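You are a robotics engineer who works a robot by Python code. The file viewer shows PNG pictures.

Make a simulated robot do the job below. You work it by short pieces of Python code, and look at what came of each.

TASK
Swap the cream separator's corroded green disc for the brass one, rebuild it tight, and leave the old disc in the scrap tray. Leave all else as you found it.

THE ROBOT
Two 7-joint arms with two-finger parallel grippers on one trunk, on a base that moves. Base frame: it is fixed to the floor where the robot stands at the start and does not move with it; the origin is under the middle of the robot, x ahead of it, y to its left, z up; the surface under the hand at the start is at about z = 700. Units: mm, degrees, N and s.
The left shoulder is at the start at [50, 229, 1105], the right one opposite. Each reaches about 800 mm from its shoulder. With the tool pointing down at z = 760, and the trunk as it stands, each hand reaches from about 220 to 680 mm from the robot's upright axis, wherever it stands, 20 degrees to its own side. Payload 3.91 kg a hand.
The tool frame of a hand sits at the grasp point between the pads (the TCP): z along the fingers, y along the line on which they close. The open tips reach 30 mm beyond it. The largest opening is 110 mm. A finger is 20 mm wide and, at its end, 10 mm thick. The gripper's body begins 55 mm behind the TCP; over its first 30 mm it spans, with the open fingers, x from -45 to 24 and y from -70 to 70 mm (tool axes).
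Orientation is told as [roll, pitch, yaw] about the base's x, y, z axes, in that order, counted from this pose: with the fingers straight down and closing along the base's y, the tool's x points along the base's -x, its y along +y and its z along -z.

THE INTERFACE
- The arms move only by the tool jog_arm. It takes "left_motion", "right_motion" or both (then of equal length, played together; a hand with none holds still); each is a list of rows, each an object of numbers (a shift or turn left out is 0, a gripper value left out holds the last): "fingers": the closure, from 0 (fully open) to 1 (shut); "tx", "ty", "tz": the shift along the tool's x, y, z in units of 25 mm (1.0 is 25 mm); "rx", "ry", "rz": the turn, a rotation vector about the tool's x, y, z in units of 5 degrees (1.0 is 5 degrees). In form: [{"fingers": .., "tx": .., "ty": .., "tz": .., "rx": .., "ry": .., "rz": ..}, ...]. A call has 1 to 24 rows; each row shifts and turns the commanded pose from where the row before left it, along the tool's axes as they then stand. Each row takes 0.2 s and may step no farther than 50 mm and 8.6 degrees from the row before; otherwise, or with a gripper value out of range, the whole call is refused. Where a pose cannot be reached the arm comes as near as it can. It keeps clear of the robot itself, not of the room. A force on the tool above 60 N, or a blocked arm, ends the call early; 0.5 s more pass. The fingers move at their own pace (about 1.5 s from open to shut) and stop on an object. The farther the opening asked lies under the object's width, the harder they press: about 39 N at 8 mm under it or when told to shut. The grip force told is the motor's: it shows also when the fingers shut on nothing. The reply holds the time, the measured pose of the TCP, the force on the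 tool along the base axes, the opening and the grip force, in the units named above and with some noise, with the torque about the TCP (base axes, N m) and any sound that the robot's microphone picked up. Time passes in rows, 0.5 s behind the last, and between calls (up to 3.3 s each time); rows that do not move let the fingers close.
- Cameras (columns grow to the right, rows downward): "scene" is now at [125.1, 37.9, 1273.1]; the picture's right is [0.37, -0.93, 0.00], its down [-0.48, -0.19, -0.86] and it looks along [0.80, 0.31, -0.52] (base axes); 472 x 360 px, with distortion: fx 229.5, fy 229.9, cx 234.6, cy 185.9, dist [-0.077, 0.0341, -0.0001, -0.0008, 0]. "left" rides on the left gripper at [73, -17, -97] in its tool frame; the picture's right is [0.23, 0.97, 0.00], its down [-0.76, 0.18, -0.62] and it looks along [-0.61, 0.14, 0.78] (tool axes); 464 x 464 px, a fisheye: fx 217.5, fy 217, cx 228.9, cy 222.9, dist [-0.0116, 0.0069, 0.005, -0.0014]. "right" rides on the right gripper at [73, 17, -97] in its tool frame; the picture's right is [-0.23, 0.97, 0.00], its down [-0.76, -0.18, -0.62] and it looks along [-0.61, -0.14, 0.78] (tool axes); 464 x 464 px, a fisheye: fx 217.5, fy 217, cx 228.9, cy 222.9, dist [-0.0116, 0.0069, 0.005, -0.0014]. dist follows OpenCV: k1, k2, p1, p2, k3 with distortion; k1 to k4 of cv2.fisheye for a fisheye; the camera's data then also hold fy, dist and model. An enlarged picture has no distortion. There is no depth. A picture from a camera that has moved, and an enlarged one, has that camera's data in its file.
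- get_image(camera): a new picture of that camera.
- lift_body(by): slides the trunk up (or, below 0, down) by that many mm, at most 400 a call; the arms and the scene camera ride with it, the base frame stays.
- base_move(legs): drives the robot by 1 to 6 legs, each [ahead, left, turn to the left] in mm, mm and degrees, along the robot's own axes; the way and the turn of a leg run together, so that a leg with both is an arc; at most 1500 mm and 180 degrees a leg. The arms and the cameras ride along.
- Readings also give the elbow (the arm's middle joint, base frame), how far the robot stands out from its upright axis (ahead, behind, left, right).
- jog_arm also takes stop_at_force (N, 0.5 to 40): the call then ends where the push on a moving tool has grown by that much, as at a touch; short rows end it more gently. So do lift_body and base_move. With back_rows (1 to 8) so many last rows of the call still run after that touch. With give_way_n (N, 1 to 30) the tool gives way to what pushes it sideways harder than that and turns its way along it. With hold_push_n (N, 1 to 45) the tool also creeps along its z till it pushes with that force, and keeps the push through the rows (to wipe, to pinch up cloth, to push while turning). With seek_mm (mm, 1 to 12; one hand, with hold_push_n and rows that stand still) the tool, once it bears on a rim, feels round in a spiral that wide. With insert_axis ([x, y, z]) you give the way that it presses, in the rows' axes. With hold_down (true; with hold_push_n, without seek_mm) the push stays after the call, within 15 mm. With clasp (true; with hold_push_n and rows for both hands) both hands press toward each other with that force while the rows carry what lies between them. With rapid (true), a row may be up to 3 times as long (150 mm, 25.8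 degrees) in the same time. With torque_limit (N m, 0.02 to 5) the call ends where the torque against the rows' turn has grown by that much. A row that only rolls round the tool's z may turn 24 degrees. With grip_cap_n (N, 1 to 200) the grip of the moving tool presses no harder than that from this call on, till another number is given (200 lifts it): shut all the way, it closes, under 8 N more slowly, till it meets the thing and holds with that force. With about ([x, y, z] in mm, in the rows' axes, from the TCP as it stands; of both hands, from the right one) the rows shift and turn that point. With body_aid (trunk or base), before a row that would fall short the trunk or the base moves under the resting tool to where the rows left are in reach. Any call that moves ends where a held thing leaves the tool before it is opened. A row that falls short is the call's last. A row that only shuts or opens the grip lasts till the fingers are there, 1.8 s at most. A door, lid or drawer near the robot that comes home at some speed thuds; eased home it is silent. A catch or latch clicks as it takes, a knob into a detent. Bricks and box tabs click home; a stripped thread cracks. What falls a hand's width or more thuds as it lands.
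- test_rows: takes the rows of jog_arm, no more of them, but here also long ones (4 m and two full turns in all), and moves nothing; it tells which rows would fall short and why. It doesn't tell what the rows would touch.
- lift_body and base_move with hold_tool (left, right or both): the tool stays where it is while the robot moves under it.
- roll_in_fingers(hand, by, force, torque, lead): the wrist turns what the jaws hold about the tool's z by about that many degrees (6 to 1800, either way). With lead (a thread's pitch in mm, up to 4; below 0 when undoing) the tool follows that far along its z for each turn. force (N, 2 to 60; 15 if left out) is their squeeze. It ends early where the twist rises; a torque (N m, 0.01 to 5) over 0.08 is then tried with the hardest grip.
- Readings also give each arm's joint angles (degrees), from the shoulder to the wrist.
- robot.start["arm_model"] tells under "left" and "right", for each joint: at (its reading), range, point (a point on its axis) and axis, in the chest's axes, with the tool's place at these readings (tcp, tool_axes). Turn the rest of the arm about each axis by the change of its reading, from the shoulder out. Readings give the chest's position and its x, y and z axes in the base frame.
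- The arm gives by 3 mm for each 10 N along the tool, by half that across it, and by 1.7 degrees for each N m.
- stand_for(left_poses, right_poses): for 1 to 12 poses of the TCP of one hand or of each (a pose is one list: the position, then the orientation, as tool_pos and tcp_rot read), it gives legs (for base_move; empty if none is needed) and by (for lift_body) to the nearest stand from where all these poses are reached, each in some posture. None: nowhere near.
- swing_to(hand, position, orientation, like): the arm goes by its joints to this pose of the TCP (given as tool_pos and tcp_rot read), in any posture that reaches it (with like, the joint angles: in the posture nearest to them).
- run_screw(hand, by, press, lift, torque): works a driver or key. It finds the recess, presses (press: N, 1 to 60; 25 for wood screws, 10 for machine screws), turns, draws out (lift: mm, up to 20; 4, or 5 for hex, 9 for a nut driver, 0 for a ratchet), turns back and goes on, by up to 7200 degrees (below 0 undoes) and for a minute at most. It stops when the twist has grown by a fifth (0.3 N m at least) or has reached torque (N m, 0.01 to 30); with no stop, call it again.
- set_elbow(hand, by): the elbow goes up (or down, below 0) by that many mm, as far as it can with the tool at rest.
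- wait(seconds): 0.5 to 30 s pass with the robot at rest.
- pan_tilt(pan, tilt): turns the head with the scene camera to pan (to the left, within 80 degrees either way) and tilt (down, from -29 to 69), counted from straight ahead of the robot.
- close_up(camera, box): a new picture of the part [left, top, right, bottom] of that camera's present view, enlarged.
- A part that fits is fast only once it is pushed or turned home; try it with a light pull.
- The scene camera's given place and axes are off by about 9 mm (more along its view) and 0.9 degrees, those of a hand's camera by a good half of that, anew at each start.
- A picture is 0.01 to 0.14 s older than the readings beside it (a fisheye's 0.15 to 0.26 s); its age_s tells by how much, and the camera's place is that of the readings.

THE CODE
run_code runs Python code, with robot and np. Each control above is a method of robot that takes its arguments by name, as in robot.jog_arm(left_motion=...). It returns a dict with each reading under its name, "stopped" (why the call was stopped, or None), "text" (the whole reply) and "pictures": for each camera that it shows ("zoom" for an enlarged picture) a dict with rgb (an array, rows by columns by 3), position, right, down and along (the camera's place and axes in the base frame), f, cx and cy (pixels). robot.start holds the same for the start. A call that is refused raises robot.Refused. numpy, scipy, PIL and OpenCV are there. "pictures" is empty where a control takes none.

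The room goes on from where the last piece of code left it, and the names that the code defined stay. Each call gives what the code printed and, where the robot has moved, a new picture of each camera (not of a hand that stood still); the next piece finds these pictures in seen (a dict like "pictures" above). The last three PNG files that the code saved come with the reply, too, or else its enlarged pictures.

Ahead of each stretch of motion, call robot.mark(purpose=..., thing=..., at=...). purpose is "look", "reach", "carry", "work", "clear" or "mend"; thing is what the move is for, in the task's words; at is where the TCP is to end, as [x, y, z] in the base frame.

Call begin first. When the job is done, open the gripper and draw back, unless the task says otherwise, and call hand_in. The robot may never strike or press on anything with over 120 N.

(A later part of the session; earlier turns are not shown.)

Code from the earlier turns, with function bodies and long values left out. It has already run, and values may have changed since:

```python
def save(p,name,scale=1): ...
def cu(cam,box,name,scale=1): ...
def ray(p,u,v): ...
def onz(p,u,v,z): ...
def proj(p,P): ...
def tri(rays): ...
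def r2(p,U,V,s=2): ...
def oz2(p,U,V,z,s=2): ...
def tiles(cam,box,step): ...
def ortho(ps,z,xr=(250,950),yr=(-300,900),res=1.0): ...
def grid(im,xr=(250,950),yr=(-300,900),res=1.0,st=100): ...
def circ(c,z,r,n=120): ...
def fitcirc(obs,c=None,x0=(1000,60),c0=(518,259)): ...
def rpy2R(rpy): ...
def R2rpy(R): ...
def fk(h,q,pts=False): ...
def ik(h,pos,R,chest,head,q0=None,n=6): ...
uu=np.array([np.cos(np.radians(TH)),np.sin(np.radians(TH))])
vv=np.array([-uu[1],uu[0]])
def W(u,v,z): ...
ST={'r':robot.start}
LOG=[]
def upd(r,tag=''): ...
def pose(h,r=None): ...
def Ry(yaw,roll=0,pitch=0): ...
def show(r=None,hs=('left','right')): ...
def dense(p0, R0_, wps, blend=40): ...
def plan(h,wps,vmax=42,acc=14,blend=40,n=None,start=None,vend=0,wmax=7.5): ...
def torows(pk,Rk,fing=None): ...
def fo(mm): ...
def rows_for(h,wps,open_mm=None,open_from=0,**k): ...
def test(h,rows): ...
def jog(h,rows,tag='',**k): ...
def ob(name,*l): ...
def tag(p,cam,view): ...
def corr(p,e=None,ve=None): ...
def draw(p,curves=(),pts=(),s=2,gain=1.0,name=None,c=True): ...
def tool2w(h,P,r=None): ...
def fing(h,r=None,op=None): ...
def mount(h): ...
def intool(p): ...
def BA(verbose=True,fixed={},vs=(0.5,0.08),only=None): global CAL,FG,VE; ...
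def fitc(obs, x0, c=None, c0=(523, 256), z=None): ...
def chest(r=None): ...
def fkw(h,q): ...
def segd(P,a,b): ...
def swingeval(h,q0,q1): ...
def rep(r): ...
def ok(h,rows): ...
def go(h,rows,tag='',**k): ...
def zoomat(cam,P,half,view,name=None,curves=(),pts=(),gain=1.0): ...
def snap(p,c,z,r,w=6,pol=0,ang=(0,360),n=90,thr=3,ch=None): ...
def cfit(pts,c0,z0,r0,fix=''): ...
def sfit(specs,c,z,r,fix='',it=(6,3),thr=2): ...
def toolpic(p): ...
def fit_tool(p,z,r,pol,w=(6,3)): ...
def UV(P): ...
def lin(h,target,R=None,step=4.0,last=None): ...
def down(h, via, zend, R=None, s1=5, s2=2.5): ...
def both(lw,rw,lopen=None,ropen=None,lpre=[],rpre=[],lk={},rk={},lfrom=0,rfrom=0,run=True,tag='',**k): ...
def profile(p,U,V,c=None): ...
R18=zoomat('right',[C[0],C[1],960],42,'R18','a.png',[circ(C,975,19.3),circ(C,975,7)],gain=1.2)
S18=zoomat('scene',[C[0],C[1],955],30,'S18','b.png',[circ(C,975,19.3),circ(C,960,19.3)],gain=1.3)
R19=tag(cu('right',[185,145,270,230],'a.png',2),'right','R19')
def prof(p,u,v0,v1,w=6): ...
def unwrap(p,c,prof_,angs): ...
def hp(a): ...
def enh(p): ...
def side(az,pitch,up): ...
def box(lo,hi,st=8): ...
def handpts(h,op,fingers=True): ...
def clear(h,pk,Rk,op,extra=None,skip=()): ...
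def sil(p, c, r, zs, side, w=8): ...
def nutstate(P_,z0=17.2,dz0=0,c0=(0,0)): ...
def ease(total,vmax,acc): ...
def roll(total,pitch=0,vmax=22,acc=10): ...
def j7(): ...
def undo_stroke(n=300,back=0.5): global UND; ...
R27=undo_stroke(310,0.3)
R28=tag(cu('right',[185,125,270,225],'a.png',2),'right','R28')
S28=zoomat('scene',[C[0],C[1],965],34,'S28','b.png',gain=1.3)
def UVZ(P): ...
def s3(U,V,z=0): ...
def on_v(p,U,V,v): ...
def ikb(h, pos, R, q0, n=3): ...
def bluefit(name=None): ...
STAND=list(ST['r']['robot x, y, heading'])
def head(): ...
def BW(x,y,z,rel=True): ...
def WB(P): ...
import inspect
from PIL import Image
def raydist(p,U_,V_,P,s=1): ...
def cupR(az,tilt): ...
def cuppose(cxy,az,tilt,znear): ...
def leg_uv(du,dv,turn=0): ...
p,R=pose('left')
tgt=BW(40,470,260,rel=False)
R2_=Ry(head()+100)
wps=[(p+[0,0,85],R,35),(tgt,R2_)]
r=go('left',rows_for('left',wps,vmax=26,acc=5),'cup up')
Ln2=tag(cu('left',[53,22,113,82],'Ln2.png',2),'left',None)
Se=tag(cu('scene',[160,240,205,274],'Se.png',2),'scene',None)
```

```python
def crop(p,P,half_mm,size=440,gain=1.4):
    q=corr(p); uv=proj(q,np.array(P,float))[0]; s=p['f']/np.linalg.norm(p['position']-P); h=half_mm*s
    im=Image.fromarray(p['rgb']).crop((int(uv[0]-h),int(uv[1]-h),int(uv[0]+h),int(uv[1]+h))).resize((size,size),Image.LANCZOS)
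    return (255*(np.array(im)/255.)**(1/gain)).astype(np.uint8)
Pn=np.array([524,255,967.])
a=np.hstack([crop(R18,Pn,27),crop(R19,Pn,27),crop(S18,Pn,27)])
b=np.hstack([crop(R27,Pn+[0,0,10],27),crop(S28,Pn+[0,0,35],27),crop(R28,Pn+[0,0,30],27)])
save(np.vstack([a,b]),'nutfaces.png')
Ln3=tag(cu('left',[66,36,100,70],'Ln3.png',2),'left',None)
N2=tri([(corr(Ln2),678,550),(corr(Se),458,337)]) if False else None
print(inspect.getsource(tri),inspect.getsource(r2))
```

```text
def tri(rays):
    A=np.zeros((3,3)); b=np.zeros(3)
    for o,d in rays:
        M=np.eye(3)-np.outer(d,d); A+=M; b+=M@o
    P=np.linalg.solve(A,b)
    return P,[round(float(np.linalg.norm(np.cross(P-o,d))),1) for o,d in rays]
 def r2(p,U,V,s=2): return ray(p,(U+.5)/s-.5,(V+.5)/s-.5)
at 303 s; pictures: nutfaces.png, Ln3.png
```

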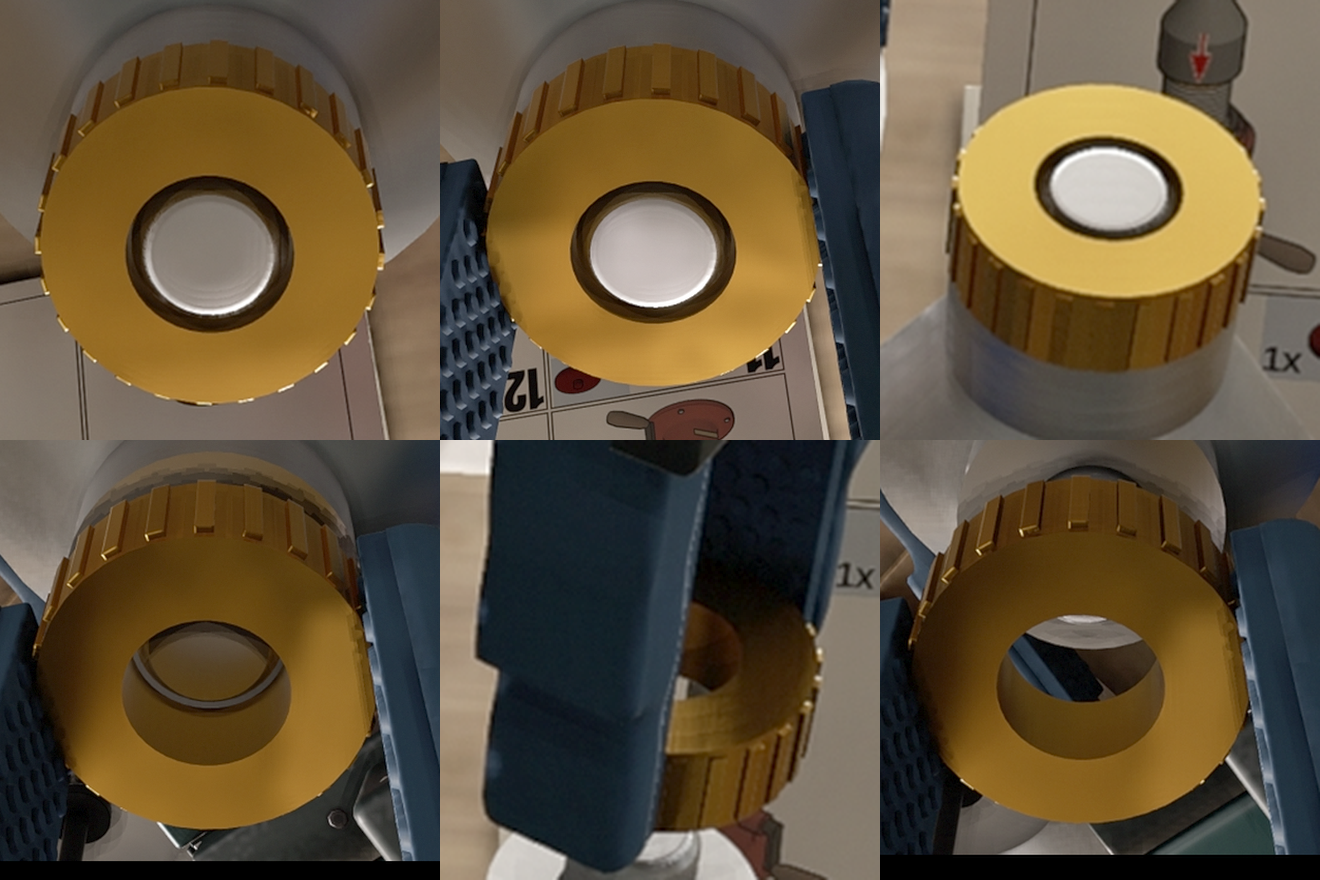

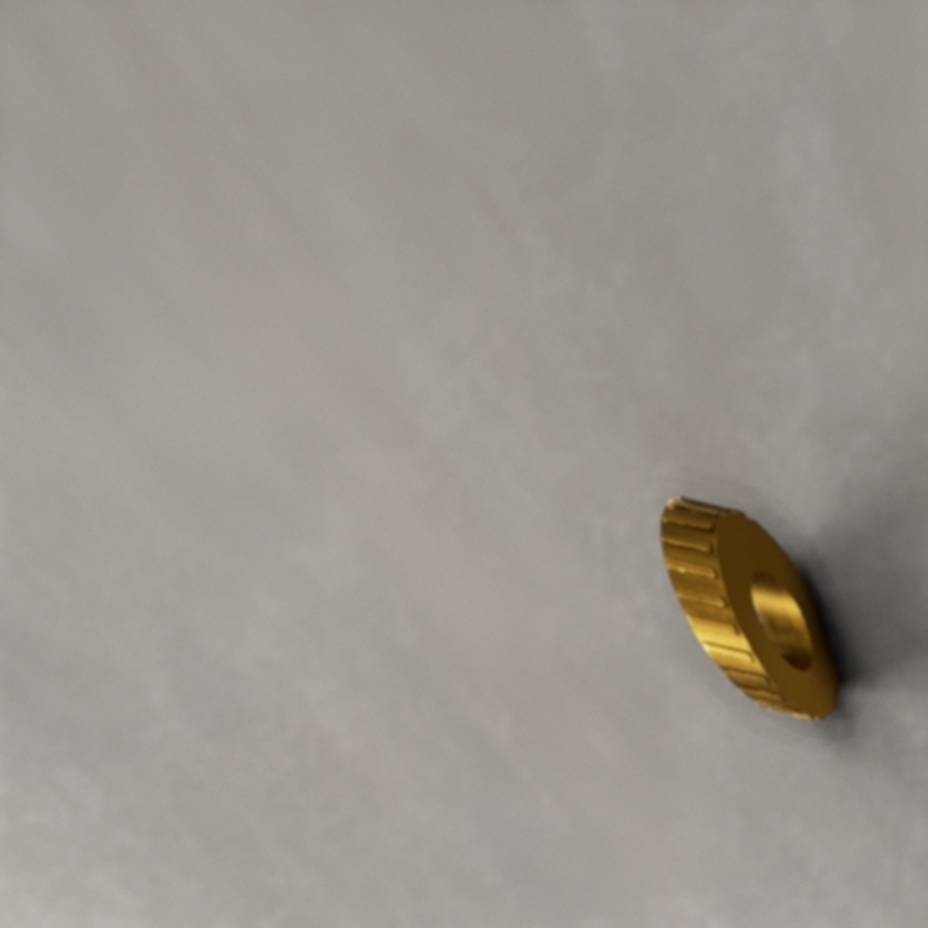

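```python
for i,(t_,r_) in enumerate(LOG):
    if 'right_tool_pos' in r_ and 60<r_['clock']<200:
        print(i,t_,r_['clock'],r_['right_tool_pos'],r_['right_tcp_rot'],'o',r_['right_opening'],'g',r_['right_grasp_force'],'F',r_['right_ft_force'],r_['stopped'],[l for l in rep(r_) if 'joints allow' not in l and 'elbow' not in l][:3])
```

```text
20 yellow down 60.8 [560.4, -13.2, 1028.5] [0.0, 0.0, 10.0] o 110.0 g 0.0 F [-0.6, 0.7, -0.3] stopped in row 6 (left hand): the force on the tool changed by as much as was asked; the commanded pose now lies on the row's line, as far along as the tool got ["stopped in row 6 (left hand): the force on the tool changed by as much as was asked; the commanded pose now lies on the row's line, as far along as the tool got"]
21 blue reach 65.3 [560.4, -13.1, 1028.6] [0.0, 0.0, 10.0] o 110.0 g 0.2 F [0.3, 0.2, 0.0] None []
22 blue down 67.7 [560.4, -13.1, 1028.6] [0.0, 0.0, 10.0] o 110.0 g 0.1 F [-0.2, 0.1, 0.5] stopped in row 8 (left hand): the force on the tool changed by as much as was asked; the commanded pose now lies on the row's line, as far along as the tool got ["stopped in row 8 (left hand): the force on the tool changed by as much as was asked; the commanded pose now lies on the row's line, as far along as the tool got"]
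23 blue grip 69.0 [560.5, -13.1, 1028.6] [0.0, 0.0, 10.0] o 110.0 g 0.0 F [0.2, 0.0, 0.4] None []
24 blue up 71.2 [560.5, -13.1, 1028.6] [0.0, 0.0, 10.0] o 110.0 g 0.1 F [0.3, -0.4, -0.9] None []
25 blue carry 76.1 [560.5, -13.0, 1028.6] [0.0, 0.0, 10.0] o 110.0 g 0.0 F [0.2, 0.1, 0.5] None []
26 blue set 78.3 [560.4, -13.2, 1028.5] [0.0, 0.0, 9.9] o 110.0 g 0.2 F [-0.1, 0.2, 0.0] stopped in row 9 (left hand): the force on the tool changed by as much as was asked; the commanded pose now lies on the row's line, as far along as the tool got ["stopped in row 9 (left hand): the force on the tool changed by as much as was asked; the commanded pose now lies on the row's line, as far along as the tool got"]
27 to nut 81.4 [524.4, 254.4, 1025.9] [0.0, 0.0, 9.9] o 57.5 g 0.1 F [-0.3, 0.6, -0.5] None []
28 nut grip 83.5 [523.1, 255.6, 992.0] [0.0, 0.0, 9.9] o 37.2 g 39.2 F [-0.2, -0.7, 1.2] None []
29 nut feel 84.6 [523.2, 255.6, 991.9] [0.0, 0.0, 12.9] o 37.2 g 39.0 F [0.8, 0.1, -0.7] None []
30 nut stroke 86.7 [523.6, 255.9, 992.0] [0.0, 0.2, 71.1] o 37.2 g 39.1 F [-0.3, -2.4, 0.7] None []
31 hood side 90.9 [523.5, 256.0, 992.0] [0.0, 0.3, 71.0] o 37.2 g 39.3 F [0.5, -2.1, 1.0] None []
32 hood hold 93.5 [523.5, 256.0, 992.0] [-0.1, 0.2, 70.8] o 37.2 g 39.1 F [-0.3, -2.5, 1.5] None []
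33 nut feel2 95.2 [523.6, 256.1, 992.1] [-0.1, 0.3, 76.7] o 37.2 g 39.1 F [0.7, -2.1, 0.8] None []
34 unscrew1 136.7 [524.5, 255.1, 993.8] [0.2, 0.1, -103.0] o 56.1 g 0.1 F [0.6, 0.4, -0.2] None ['fingers rolled: -360.0', 'strokes: 4']
35 rewind 139.7 [524.8, 255.6, 994.0] [-0.2, 0.2, 122.5] o 36.3 g 39.3 F [0.4, 0.3, -0.1] None []
36 undo 144.2 [524.5, 253.8, 996.6] [0.0, -0.3, 62.6] o 36.6 g 38.6 F [0.4, -0.4, -2.2] None []
37 rewind 149.0 [524.5, 254.1, 996.6] [-0.2, 0.2, 123.5] o 37.1 g 39.3 F [0.6, 0.8, -0.5] None []
38 undo 153.5 [525.1, 254.7, 997.9] [-0.1, -0.1, 63.9] o 37.1 g 38.8 F [0.4, 1.3, -2.9] None []
39 rewind 158.9 [524.4, 253.7, 998.6] [-0.5, -0.1, 123.4] o 36.5 g 39.2 F [0.1, 0.1, -0.2] None []
40 undo 163.4 [525.2, 254.2, 998.3] [0.1, -0.1, 63.5] o 35.6 g 39.0 F [-0.2, 2.1, -2.8] None []
41 rewind 168.2 [524.0, 255.3, 1001.8] [-0.3, 0.2, 121.7] o 36.9 g 39.2 F [1.8, 1.3, 0.6] None []
42 undo 172.9 [524.9, 254.0, 1002.2] [0.0, 0.0, 71.6] o 36.8 g 38.7 F [-0.5, 0.2, -0.3] None []
43 nut up 174.3 [524.4, 253.9, 1021.4] [-0.1, -0.1, 72.0] o 36.8 g 38.8 F [-0.9, -0.2, 0.0] None []
44 nut carry 176.9 [484.4, 135.0, 1001.4] [0.0, -0.2, 44.3] o 0.1 g 30.1 F [0.2, 0.1, 0.4] stopped in row 10 (right hand): the held thing left the tool; the commanded pose is now the measured one ['heard: thud, thud', 'stopped in row 10 (right hand): the held thing left the tool; the commanded pose is now the measured one']
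45  181.5 [483.1, 133.4, 1001.7] [0.1, -0.2, 44.4] o 0.1 g 29.9 F [-0.6, -0.1, 0.5] None []
46 look nut 183.3 [483.1, 133.4, 1001.7] [0.1, -0.2, 44.4] o 0.1 g 30.2 F [0.1, 0.5, -0.3] None []
47 head back 185.1 [483.1, 133.4, 1001.8] [0.1, -0.2, 44.4] o 0.1 g 29.8 F [0.4, -0.3, 0.6] None []
48 to hood 188.4 [525.2, 254.6, 1014.6] [-0.2, -0.2, 9.7] o 54.0 g 0.1 F [0.2, 0.3, 0.4] None []
49 hood grip 191.0 [525.0, 256.0, 976.5] [-0.2, -0.3, 9.7] o 37.0 g 23.5 F [0.6, 0.0, 0.2] None []
50 hood up 192.6 [526.0, 256.6, 1006.9] [-0.2, -0.3, 9.7] o 37.0 g 23.5 F [-0.4, 0.3, -2.3] None []
51 hood carry 197.4 [441.0, 86.2, 852.1] [0.1, -0.1, 10.1] o 35.9 g 23.0 F [-0.3, -0.3, -1.7] None []
52 hood set 199.6 [440.7, 88.4, 832.7] [0.1, -0.1, 10.1] o 35.9 g 22.9 F [0.5, -0.4, -2.1] stopped in row 8 (right hand): the force on the tool changed by as much as was asked; the commanded pose now lies on the row's line, as far along as the tool got ["stopped in row 8 (right hand): the force on the tool changed by as much as was asked; the commanded pose now lies on the row's line, as far along as the tool got"]
at 303 s; pictures: none, as the robot has not moved
```

```python
N2,e_=tri([r2(corr(Ln2),678,550),r2(corr(Se),458,337)]); print(UVZ(N2),e_,UVZ(oz2(corr(Ln2),678,550,19.5)),UVZ(oz2(corr(Se),458,337,19.5)))
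def nutcurves(c,az):
    a=np.array([np.cos(np.radians(az)),np.sin(np.radians(az)),0]); b=np.array([-a[1],a[0],0]); t=np.linspace(0,2*np.pi,60)[:,None]
    ring=lambda r,s: np.array(c)+s*a+r*(np.cos(t)*b+np.sin(t)*np.array([0,0,1.]))
    return [ring(19.5,-7),ring(19.5,7),ring(9.4,-7)]
N2=oz2(corr(Se),458,337,19.5)
draw(Se,nutcurves(N2,-12),name='Se.png')
draw(Ln2,nutcurves(oz2(corr(Ln2),678,550,19.5),-12),name='Ln2.png')
def legs_to(pts):
    x,y,h=ST['r']['robot x, y, heading']; L=[]
    for (X,Y,Hh) in pts:
        a=np.radians(h); d=np.array([[np.cos(a),np.sin(a)],[-np.sin(a),np.cos(a)]])@np.array([X-x,Y-y]); D=np.radians(Hh-h)
        if abs(D)>1e-4: d=np.linalg.solve(np.array([[np.sin(D),-(1-np.cos(D))],[1-np.cos(D),np.sin(D)]])/D,d)
        L.append([round(float(d[0]),1),round(float(d[1]),1),round(float(Hh-h),2)]); x,y,h=X,Y,Hh
    return L
for yaw in (68,-112):
  for x_,y_ in [(150,-380),(120,-380),(100,-390)]:
    tgt=BW(x_,y_,37,rel=False); rows=rows_for('right',[(tgt,Ry(head()+yaw))])
    print(yaw,x_,y_,rep(robot.test_rows(right_motion=rows)),ik('right',tgt,Ry(head()+yaw),chest(),head(),q0=ST['r']['right_joint angles'],n=1))
```

```text
[ -309.6 -1340.     22.4] [0.3, 0.3] [ -308.  -1341.     19.5] [ -308.  -1339.1    19.5]
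68 150 -380 ['every row is in reach'] (array([  22.,   33., -123.,   43., -152.,    4., -158.]), 0.0)
68 120 -380 ['every row is in reach'] (array([  15.,   36., -111.,   45., -159.,    7., -162.]), 0.0)
68 100 -390 ['every row is in reach'] (array([  10.,   38., -104.,   45., -162.,    6., -165.]), 0.0)
-112 150 -380 ['every row is in reach'] (array([   8.,   36.,  -84.,   43., -123.,   14.,  -39.]), 0.0)
-112 120 -380 ['every row is in reach'] (array([  -2.,   36.,  -67.,   45., -133.,   16.,  -43.]), 0.0)
-112 100 -390 ['every row is in reach'] (array([  -6.,   36.,  -61.,   45., -132.,   15.,  -49.]), 0.0)
at 303 s; pictures: scene, Se.png, Ln2.png
```

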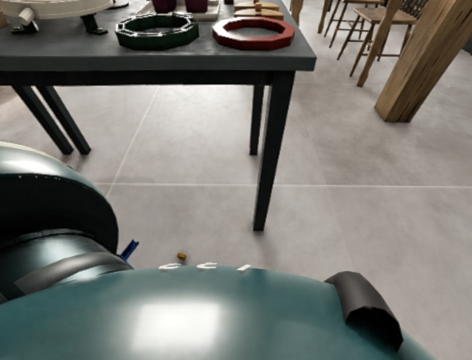

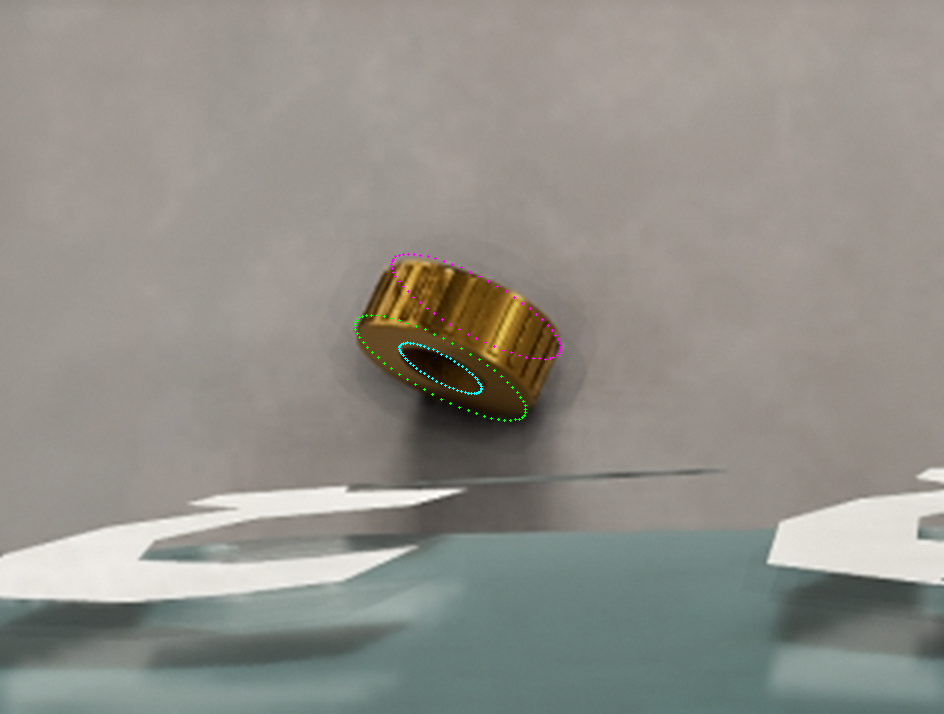

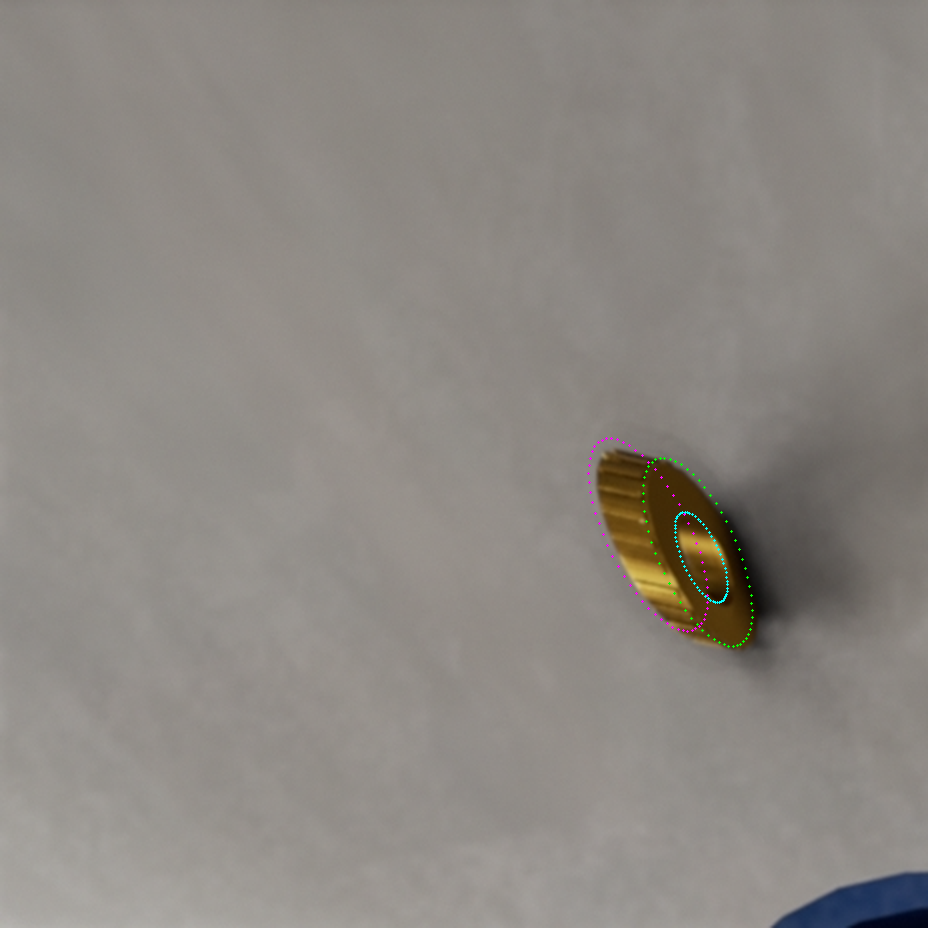

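```python
A1=W(-745,-1245,0); A2_=W(-483,-965,0)
L_=legs_to([(A1[0],A1[1],10),(A2_[0],A2_[1],10)]); print(L_)
robot.mark(purpose='mend',thing='fallen bowl nut',at=[float(N2[0]),float(N2[1]),220.])
r=upd(robot.base_move(legs=L_),'round the nut'); show(r); print(r['robot x, y, heading'],UV(chest()),WB(N2))
```

```text
[[-28.8, 300.4, 30.2], [262.0, 280.0, 0.0]]
t 308.6 stopped: None
  left [184.4, -310.1, 258.3] [-0.1, -0.1, 109.3] F [0.9, 0.7, -1.7] T [-0.09, 0.1, -0.01] open 3.9 g 39.0 q [-63.9, 32.6, 22.3, 103.1, 46.4, -50.4, 85.9]
  right [429.5, -1162.7, 221.1] [-0.2, 0.0, 9.7] F [0.3, 0.3, 1.6] T [-0.03, -0.02, -0.02] open 52.0 g 0.0 q [37.2, 72.8, -118.2, 100.5, -157.0, 26.4, -103.0]
  chest [224.0, -781.1, 779.1] []
[220.7, -782.3, 9.1] [-475.  -968.6] [ 172.8 -367.8   19.5]
at 309 s; pictures: scene, right, left
```

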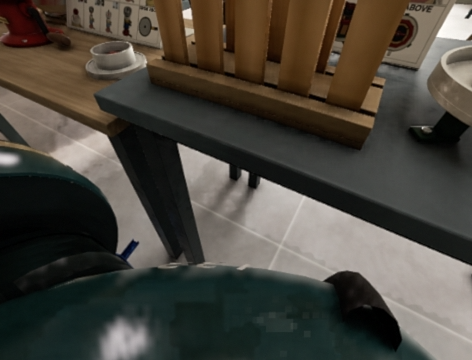

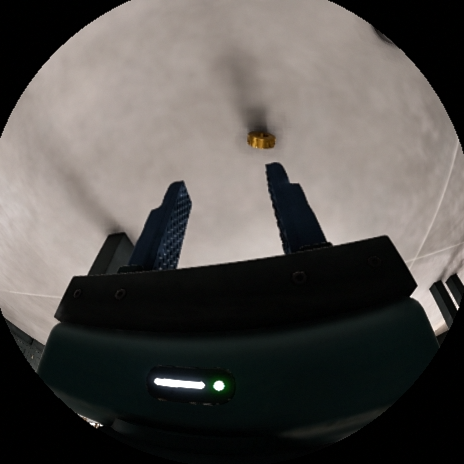

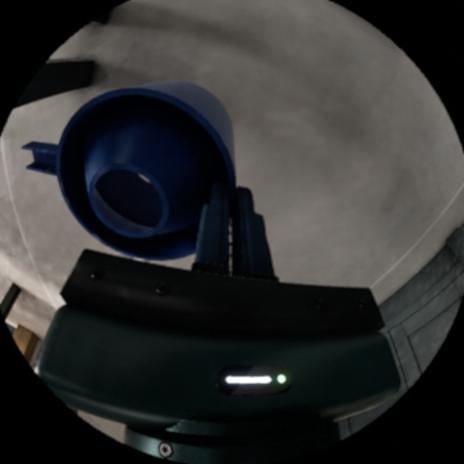

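```python
Rn6=tag(cu('right',[231,110,291,170],'Rn6.png',2),'right',None)
draw(Rn6,nutcurves(N2,-6),name='Rn6.png')
```

```text
at 309 s; pictures: Rn6.png
```

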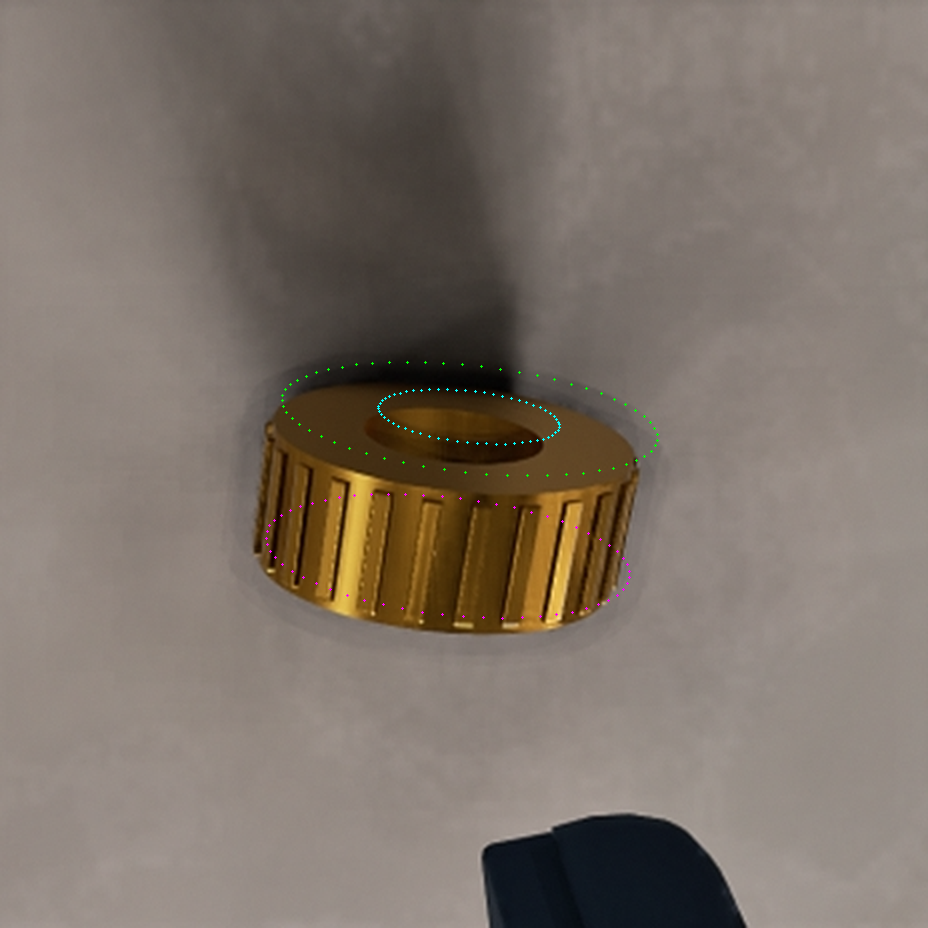

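```python
N3=oz2(corr(Rn6),452,508,19.5); print(N3,UVZ(N3))
tgt=np.r_[N3[:2],78]
robot.mark(purpose='mend',thing='fallen bowl nut',at=[float(N3[0]),float(N3[1]),37.])
r=go('right',rows_for('right',[(tgt+[0,0,45],Ry(75),30),(tgt,Ry(85))],open_mm=38,vmax=26,acc=7),'over nut'); show(r,('right',))
Rn7=tag(cu('right',[190,135,280,225],'Rn7.png',2),'right',None)
draw(Rn7,nutcurves(N3,-5),name='Rn7.png')
```

```text
[  455.2 -1117.4    19.5] [ -305.8 -1340.     19.5]
t 311.9 stopped: None
  right [455.5, -1116.0, 77.8] [-0.3, 0.0, 85.0] F [-0.2, 0.0, -0.2] T [-0.01, 0.03, 0.0] open 37.9 g 0.1 q [32.6, 39.8, -129.0, 61.1, -159.9, 12.5, -156.3]
  chest [224.1, -781.0, 779.4] ["right joints allow a turn about the tool's z of: [330.0, -20.0]"]
at 312 s; pictures: scene, right, Rn7.png
```

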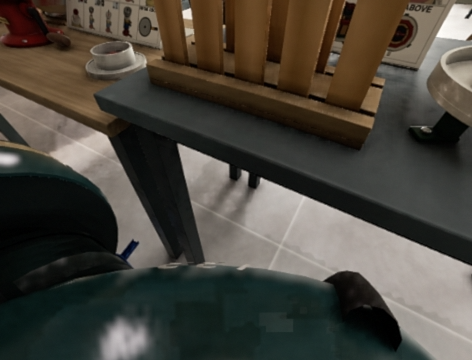

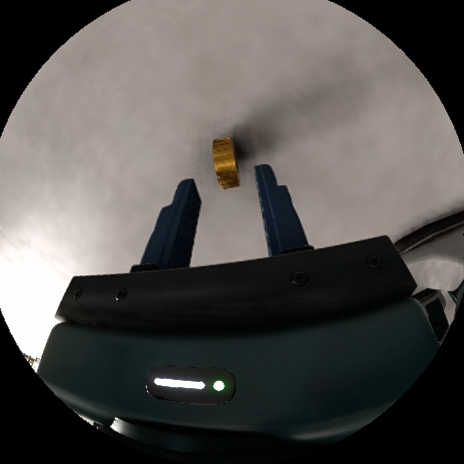

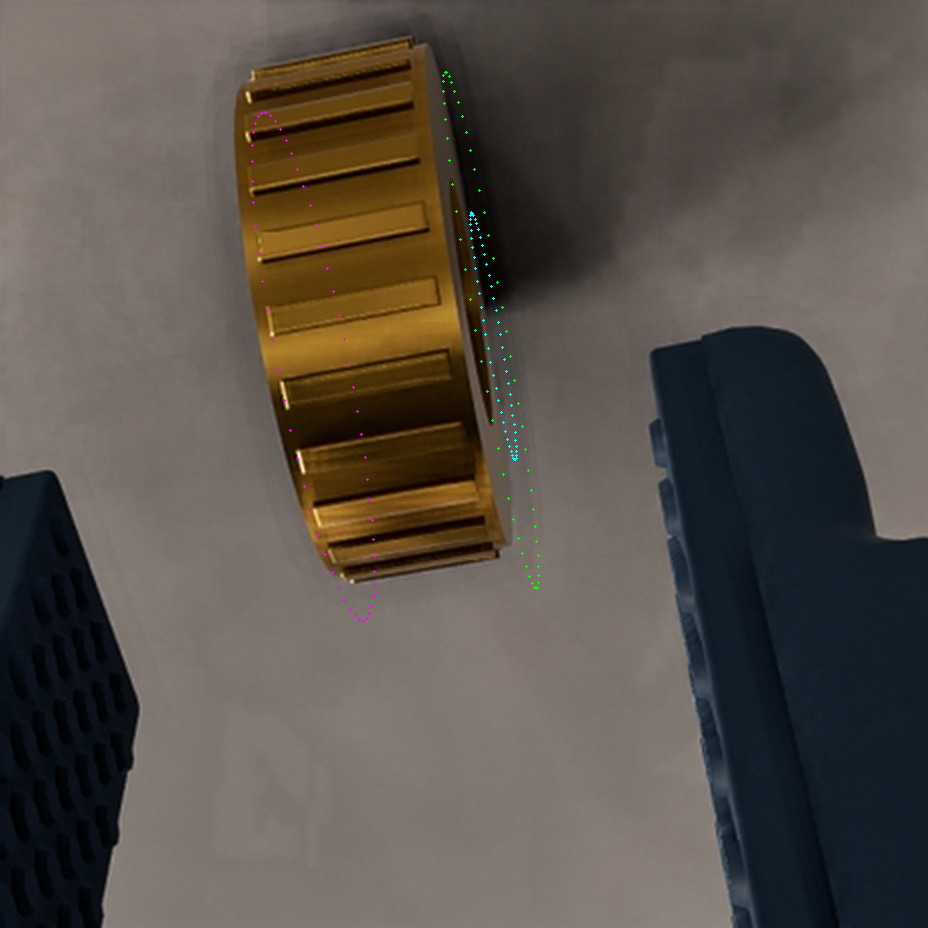

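```python
N4=oz2(corr(Rn7),376,314,19.5); p,R=pose('right'); print(N4,R.T@(N4-p))
rows=down('right',np.r_[N4[:2],66],37,R=Ry(85),s1=6,s2=6)
r=go('right',rows,'down at nut',stop_at_force=5); show(r,('right',))
if not r['stopped']:
    r=jog('right',[{'fingers':1.0},{'tx':0.0}],'nut pinch',grip_cap_n=25); show(r,('right',))
```

```text
[  456.3 -1121.3    19.5] [ 5.2 -1.  58.3]
t 314.1 stopped: None
  right [455.9, -1122.7, 36.8] [0.3, 0.0, 85.0] F [0.4, -0.2, 0.6] T [0.01, -0.03, -0.02] open 37.9 g 0.0 q [27.6, 28.8, -136.9, 40.4, -151.8, 1.1, -154.0]
  chest [224.1, -781.0, 779.4] ["right joints allow a turn about the tool's z of: [360.0, -30.0]"]
t 315.7 stopped: None
  right [455.8, -1122.4, 36.7] [0.3, 0.0, 85.0] F [0.2, -0.5, -0.3] T [0.04, 0.02, 0.0] open 13.9 g 23.4 q [27.6, 28.8, -136.8, 40.4, -151.8, 1.2, -154.0]
  chest [224.1, -781.0, 779.3] ["right joints allow a turn about the tool's z of: [360.0, -30.0]"]
at 316 s; pictures: scene, right
```

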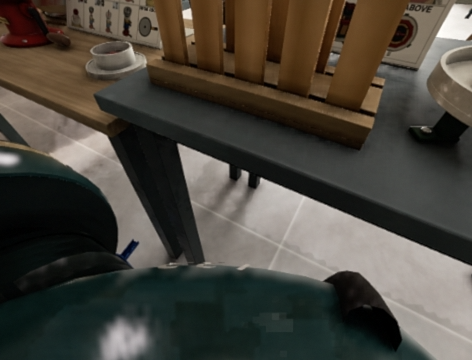

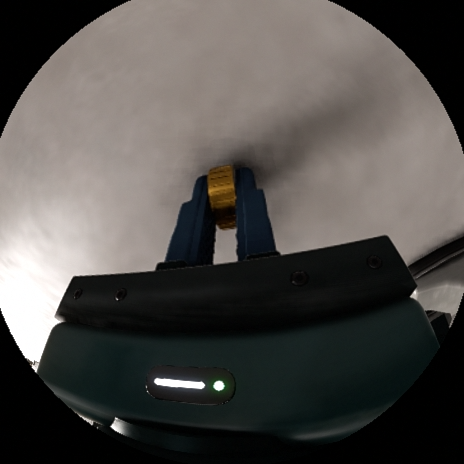

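```python
Rg0=tag(cu('right',[185,150,265,230],'Rg0.png',1),'right',None)
p,R=pose('right'); tgt=BW(125,-400,215,rel=False)
robot.mark(purpose='mend',thing='fallen bowl nut',at=[float(x) for x in tgt])
r=go('right',rows_for('right',[(p+[0,0,60],Ry(75),30),(tgt,Ry(15))],vmax=24,acc=6),'nut up'); show(r,('right',)); print(WB(r['right_elbow']),r['stands out'])
Rg1=tag(cu('right',[185,150,265,230],'Rg1.png',1),'right',None)
save(np.hstack([Rg0['rgb'],Rg1['rgb']]),'Rg.png')
```

```text
t 319.1 stopped: None
  right [411.6, -1156.9, 214.2] [-0.1, 0.2, 15.0] F [-0.6, -0.5, -0.7] T [-0.02, 0.03, 0.01] open 13.9 g 24.0 q [20.7, 73.3, -101.4, 101.1, -159.1, 28.6, -110.9]
  chest [224.1, -781.1, 779.3] ["right joints allow a turn about the tool's z of: [360.0, -70.0]"]
[  86.6 -519.   679.3] [295.0, 295.0, 518.0, 582.0]
at 319 s; pictures: scene, right, Rg0.png, Rg1.png, Rg.png
```

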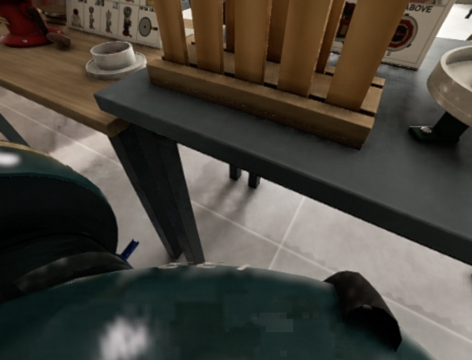

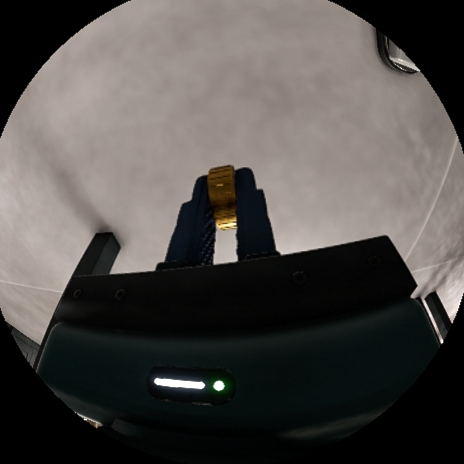

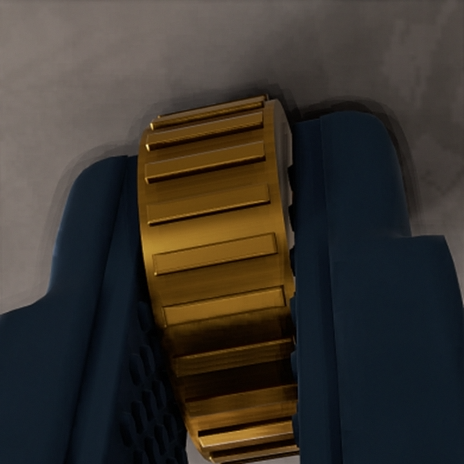

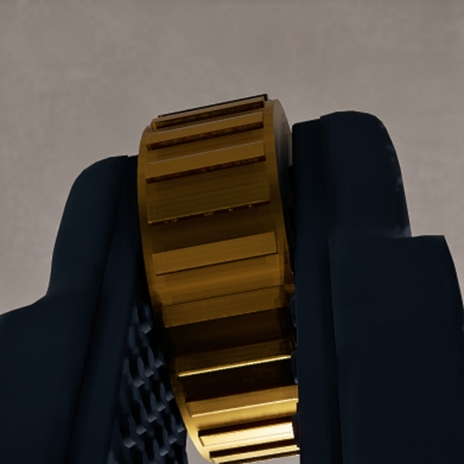

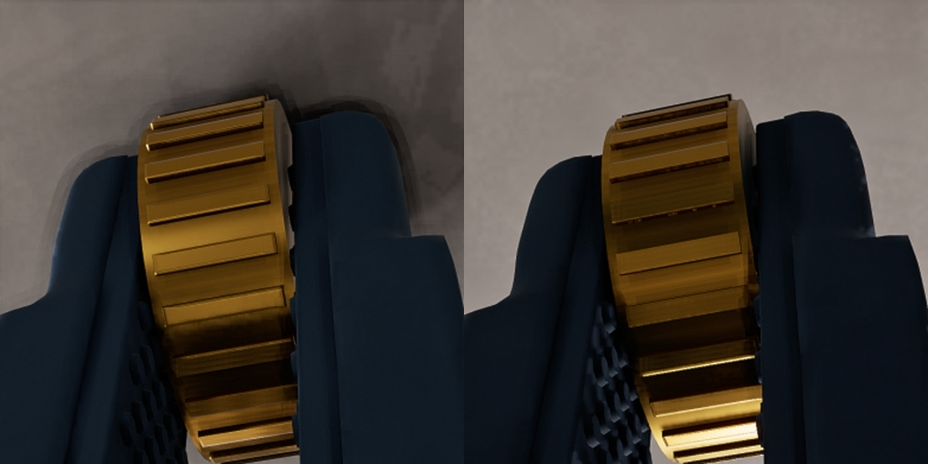

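```python
robot.mark(purpose='mend',thing='fallen bowl nut',at=[float(x) for x in W(-595,-371,552)])
r=upd(robot.lift_body(by=336),'stand up'); show(r)
if not r['stopped']:
    A3=W(-700,UV(STAND[:2])[1],0); L_=legs_to([(A3[0],A3[1],9.7)]); print(L_,UV(STAND[:2]))
    r=upd(robot.base_move(legs=L_),'drive back'); show(r); print(r['robot x, y, heading'],UV(chest()))
    r=upd(robot.pan_tilt(pan=5,tilt=52),'head')
```

```text
t 323.7 stopped: None
  left [184.2, -309.0, 593.7] [-0.1, -0.1, 109.3] F [0.0, -0.2, -1.9] T [-0.02, 0.12, 0.03] open 3.9 g 38.7 q [-64.0, 32.6, 22.3, 103.3, 46.4, -50.3, 86.0]
  right [409.6, -1156.7, 550.2] [-0.1, 0.2, 15.1] F [-0.7, 0.5, -1.4] T [0.04, 0.0, 0.0] open 13.9 g 23.3 q [21.2, 73.3, -102.0, 101.1, -159.2, 28.6, -110.8]
  chest [223.3, -781.5, 1115.7] []
[[-232.0, 991.4, 0.6]] [-395.8   24.6]
t 332.6 stopped: None
  left [-215.8, 624.5, 592.9] [-0.1, -0.2, 110.0] F [-0.4, 0.6, -1.9] T [-0.04, 0.12, 0.0] open 3.9 g 39.3 q [-64.1, 32.6, 22.4, 103.4, 46.4, -50.3, 86.0]
  right [17.9, -220.1, 551.5] [-0.1, 0.1, 15.8] F [-0.4, -0.7, -0.7] T [0.0, 0.01, -0.03] open 13.9 g 23.5 q [21.2, 73.5, -102.0, 101.3, -159.2, 28.6, -110.8]
  chest [-173.8, 153.0, 1114.6] []
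[-175.2, 155.7, 10.1] [-704.6   20.4]
at 334 s; pictures: scene, right, left
```

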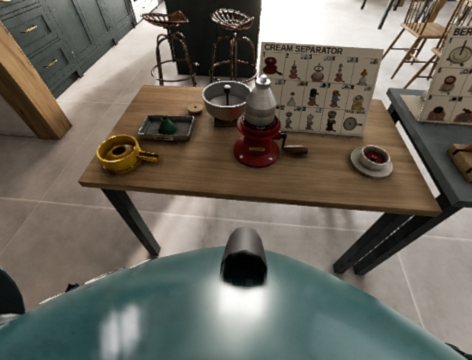

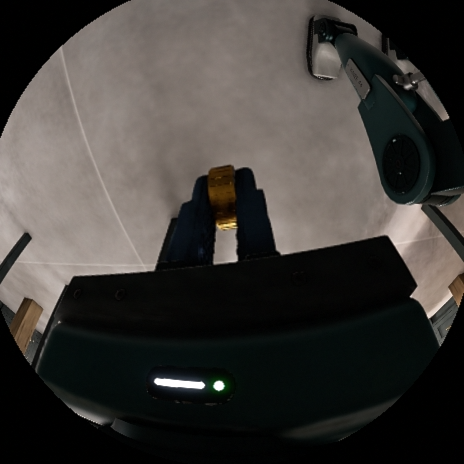

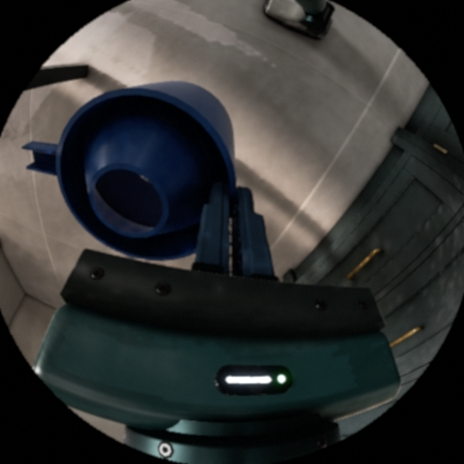

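```python
H=head(); off=-395.8-UV(ST['r']['robot x, y, heading'][:2])[0]; offv=24.6-UV(ST['r']['robot x, y, heading'][:2])[1]; print(off,offv)
D3=np.r_[off*uu+offv*vv,0]
PBl=np.array([388,537.3,880.]); NS=W(-70,-240,790)
lw=[(BW(190,450,780,rel=False),Ry(H+62),90),(PBl-D3,Ry(10))]
rw=[(BW(250,-370,720,rel=False),Ry(H+25),70),(NS-D3,Ry(55))]
both(lw,rw,lk=dict(vmax=32,acc=8),rk=dict(vmax=30,acc=8),run=False)
robot.mark(purpose='mend',thing='fallen bowl nut',at=[float(x) for x in NS])
r=both(lw,rw,lk=dict(vmax=32,acc=8),rk=dict(vmax=30,acc=8),tag='arms up'); show(r); print(WB(r['left_elbow']),WB(r['right_elbow']),r['stands out'])
```

```text
309.6790163005572 1.3415056463650288
20 ['every row is in reach']
20 ['every row is in reach']
t 338.2 stopped: None
  left [82.3, 481.4, 881.9] [0.2, -0.4, 10.0] F [-0.2, 0.9, -1.5] T [0.14, 0.0, 0.02] open 4.0 g 39.0 q [-44.6, 115.2, 28.1, 135.8, 88.6, -64.0, 61.4]
  right [192.0, -48.2, 789.7] [0.3, 0.2, 54.8] F [-0.4, -0.3, -0.6] T [-0.01, -0.01, 0.0] open 13.9 g 23.8 q [59.9, 67.7, -85.9, 126.7, -113.4, 78.1, -163.8]
  chest [-173.7, 153.6, 1116.1] ["left joints allow a turn about the tool's z of: [230.0, -110.0]", "right joints allow a turn about the tool's z of: [340.0, -10.0]"]
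[ 161.2  504.8 1202.9] [ 168.1 -509.  1050. ] [382.0, 295.0, 577.0, 570.0]
at 338 s; pictures: scene, right, left
```

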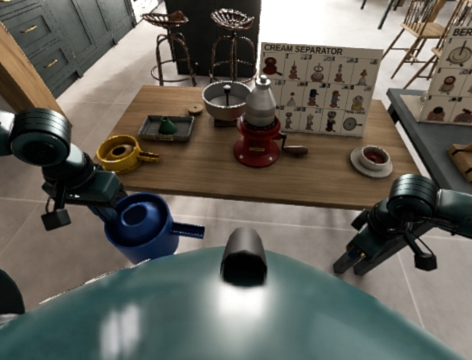

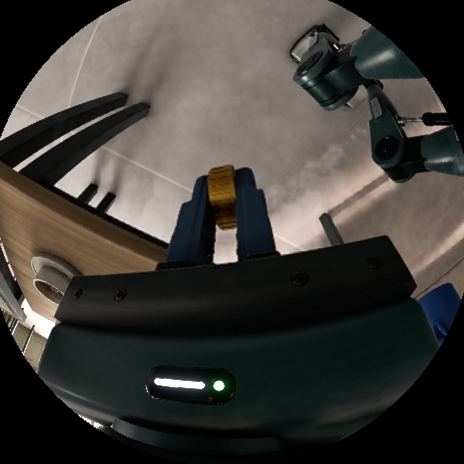

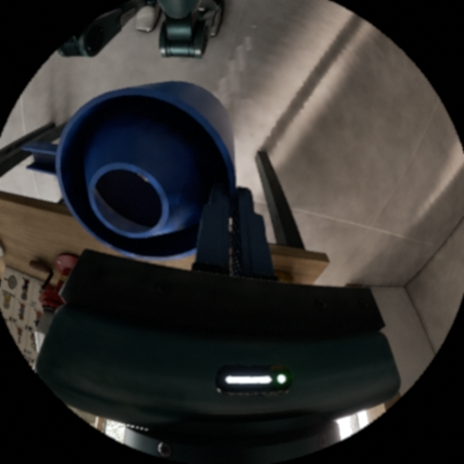

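```python
L_=legs_to([(STAND[0],STAND[1],9.7)]); print(L_)
robot.mark(purpose='mend',thing='fallen bowl nut',at=[float(x) for x in NS])
r=upd(robot.base_move(legs=L_),'to stand'); show(r); print(r['robot x, y, heading'])
for i,(t_,r_) in enumerate(LOG):
    if 'left_tool_pos' in r_ and r_['clock']<250 and (i==0 or np.linalg.norm(np.array(r_['left_tool_pos'])-LOG[i-1][1]['left_tool_pos'])>2):
        print(i,t_,r_['left_tool_pos'],r_['left_tcp_rot'],'o',r_['left_opening'],'q',np.round(r_['left_joint angles']),r_['chest position'][2])
```

```text
[[309.6, 1.9, -0.4]]
t 340.6 stopped: None
  left [389.0, 533.9, 881.6] [0.0, -0.1, 9.3] F [0.0, 0.5, -1.3] T [0.15, 0.04, 0.0] open 3.9 g 38.8 q [-44.7, 115.0, 28.0, 135.6, 88.9, -64.0, 60.9]
  right [492.8, 3.4, 790.5] [0.3, 0.1, 54.3] F [0.1, -0.4, -1.0] T [0.0, -0.01, -0.02] open 13.9 g 23.4 q [59.9, 67.6, -85.9, 126.7, -113.5, 78.1, -163.6]
  chest [131.4, 208.2, 1116.7] []
[128.4, 208.2, 9.7]
0  [368.6, 434.4, 1132.4] [-0.1, 0.0, 0.1] o 110.2 q [ -4. 120.  19.  96. 122. -99.  15.] 1104.6
1 base [418.7, 702.3, 1133.0] [0.1, 0.0, 9.7] o 110.2 q [ -4. 120.  19.  96. 122. -99.  15.] 1104.8
3  [490.0, 411.2, 1193.4] [0.1, -0.1, 9.8] o 56.3 q [ -52.  147.   91.   93.  124. -110.   66.] 1105.3
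4 swing [450.4, 590.0, 1125.0] [-0.2, 0.1, 10.1] o 56.3 q [ 140.   63. -112.  105.  117. -107.   42.] 1105.0
5  [523.5, 253.6, 1189.3] [0.2, -0.3, 10.3] o 56.3 q [ 137.    6. -102.   74.  136.  -97.   67.] 1104.3
6 plug grip [522.6, 254.8, 1121.4] [0.1, 0.3, 9.8] o 24.6 q [ 132.    8. -105.   85.  133.  -88.   70.] 1104.7
7 plug up [523.6, 256.5, 1213.8] [0.2, 0.4, 9.7] o 24.6 q [ 137.    5. -100.   69.  136. -102.   65.] 1104.9
9 tank carry [681.9, 405.9, 863.7] [-0.1, -0.1, 9.9] o 24.6 q [  98.   13. -117.   61.  110.  -72.   43.] 1106.6
10 tank down [680.5, 407.1, 829.3] [-0.1, 0.0, 9.9] o 24.6 q [  95.   12. -119.   59.  109.  -69.   43.] 1103.9
11 to chamber [475.4, 521.1, 1059.7] [-0.1, 0.0, 9.9] o 48.3 q [ 133.   55. -115.  112.  116.  -92.   52.] 1103.7
14 chamber carry [515.1, 315.2, 1040.8] [0.1, 0.0, 10.3] o 30.3 q [ 126.   20. -109.  102.  122.  -80.   74.] 1106.7
16 yellow reach [511.7, 315.9, 984.7] [0.1, 0.0, 10.3] o 18.7 q [ 121.   19. -113.  105.  117.  -73.   77.] 1105.2
17 yellow grip [514.0, 315.7, 984.0] [0.0, 0.0, 10.3] o 4.6 q [ 121.   19. -113.  105.  117.  -73.   76.] 1105.2
18 yellow up [513.1, 316.9, 1057.0] [0.2, 0.1, 10.3] o 4.6 q [ 127.   20. -108.  100.  124.  -82.   73.] 1105.5
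19 yellow carry [348.4, 754.4, 779.4] [-0.1, 0.1, 10.4] o 4.5 q [ 101.   95. -127.  106.   82.  -66.   13.] 1109.4
20 yellow down [348.9, 754.3, 763.9] [-0.1, 0.1, 10.3] o 4.5 q [  99.   94. -128.  104.   82.  -62.   14.] 1109.3
21 blue reach [512.0, 318.7, 972.2] [-0.1, -0.3, 9.9] o 11.4 q [106.  23. -98. 106. 104. -84.  82.] 1109.0
22 blue down [513.9, 315.0, 948.8] [-0.1, -0.4, 9.9] o 11.4 q [ 104.   22. -100.  106.  101.  -82.   82.] 1107.8
23 blue grip [514.5, 316.1, 946.6] [-0.1, -0.3, 10.0] o 4.1 q [ 104.   23. -101.  106.  101.  -82.   82.] 1107.8
24 blue up [512.9, 316.8, 991.1] [-0.2, -0.3, 9.9] o 4.0 q [108.  23. -96. 105. 106. -86.  81.] 1107.8
25 blue carry [387.6, 536.5, 846.3] [0.2, 0.4, 9.8] o 4.0 q [  89.   74. -107.  134.   78.  -78.   61.] 1111.7
26 blue set [388.0, 537.3, 825.1] [0.1, -0.1, 9.9] o 4.0 q [  88.   73. -110.  132.   75.  -74.   62.] 1112.1
27 to nut [476.2, 519.8, 985.4] [-0.1, 0.2, 9.9] o 61.7 q [106.  60. -96. 117. 100. -93.  57.] 1113.0
31 hood side [516.0, 303.8, 901.1] [-0.4, -70.0, -79.5] o 110.2 q [ 63.  50. -85. 111. 132. -30. -70.] 1110.5
32 hood hold [522.2, 266.1, 878.3] [-0.5, -69.9, -79.5] o 90.2 q [ 63.  43. -88. 108. 129. -25. -69.] 1112.7
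44 nut carry [497.9, 405.6, 963.1] [-15.6, -59.8, -53.2] o 49.6 q [ 75.  70. -84. 122. 126. -37. -45.] 1112.3
48 to hood [476.8, 514.5, 996.6] [0.1, 0.0, 10.1] o 45.9 q [104.  59. -93. 117. 100. -95.  59.] 1115.2
53 to discs [524.6, 256.1, 1012.4] [0.2, -0.1, 10.0] o 45.9 q [105.  12. -91.  96. 105. -90.  84.] 1116.3
54 discs grip [523.8, 254.2, 973.2] [0.2, 0.0, 10.1] o 25.9 q [102.  11. -95.  97. 102. -86.  85.] 1115.4
55 green up [524.9, 253.9, 1017.7] [0.2, 0.0, 10.1] o 25.8 q [106.  11. -91.  95. 106. -91.  84.] 1115.4
56 green carry [545.1, 609.7, 794.9] [0.1, 0.0, 10.0] o 25.8 q [  81.   55. -102.   90.   84.  -71.   37.] 1118.8
57 green set [545.1, 610.3, 775.1] [0.1, 0.0, 10.0] o 25.8 q [  79.   54. -102.   89.   84.  -69.   36.] 1118.8
58 brass carry [387.9, 537.1, 853.0] [0.0, 0.0, 10.0] o 10.5 q [  84.   75. -101.  134.   77.  -79.   61.] 1118.5
66 blue again [389.8, 535.3, 825.0] [0.0, 0.0, 10.0] o 10.4 q [  80.   73. -103.  132.   73.  -76.   62.] 1118.9
69 blue up2 [388.4, 533.4, 899.0] [0.3, 0.0, 10.1] o 3.9 q [ 88.  76. -95. 136.  85. -86.  61.] 1118.8
70 back [63.7, 479.0, 900.1] [0.3, 0.0, 10.1] o 3.9 q [ 88.  76. -95. 136.  85. -86.  61.] 1118.2
at 341 s; pictures: scene, right, left
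```

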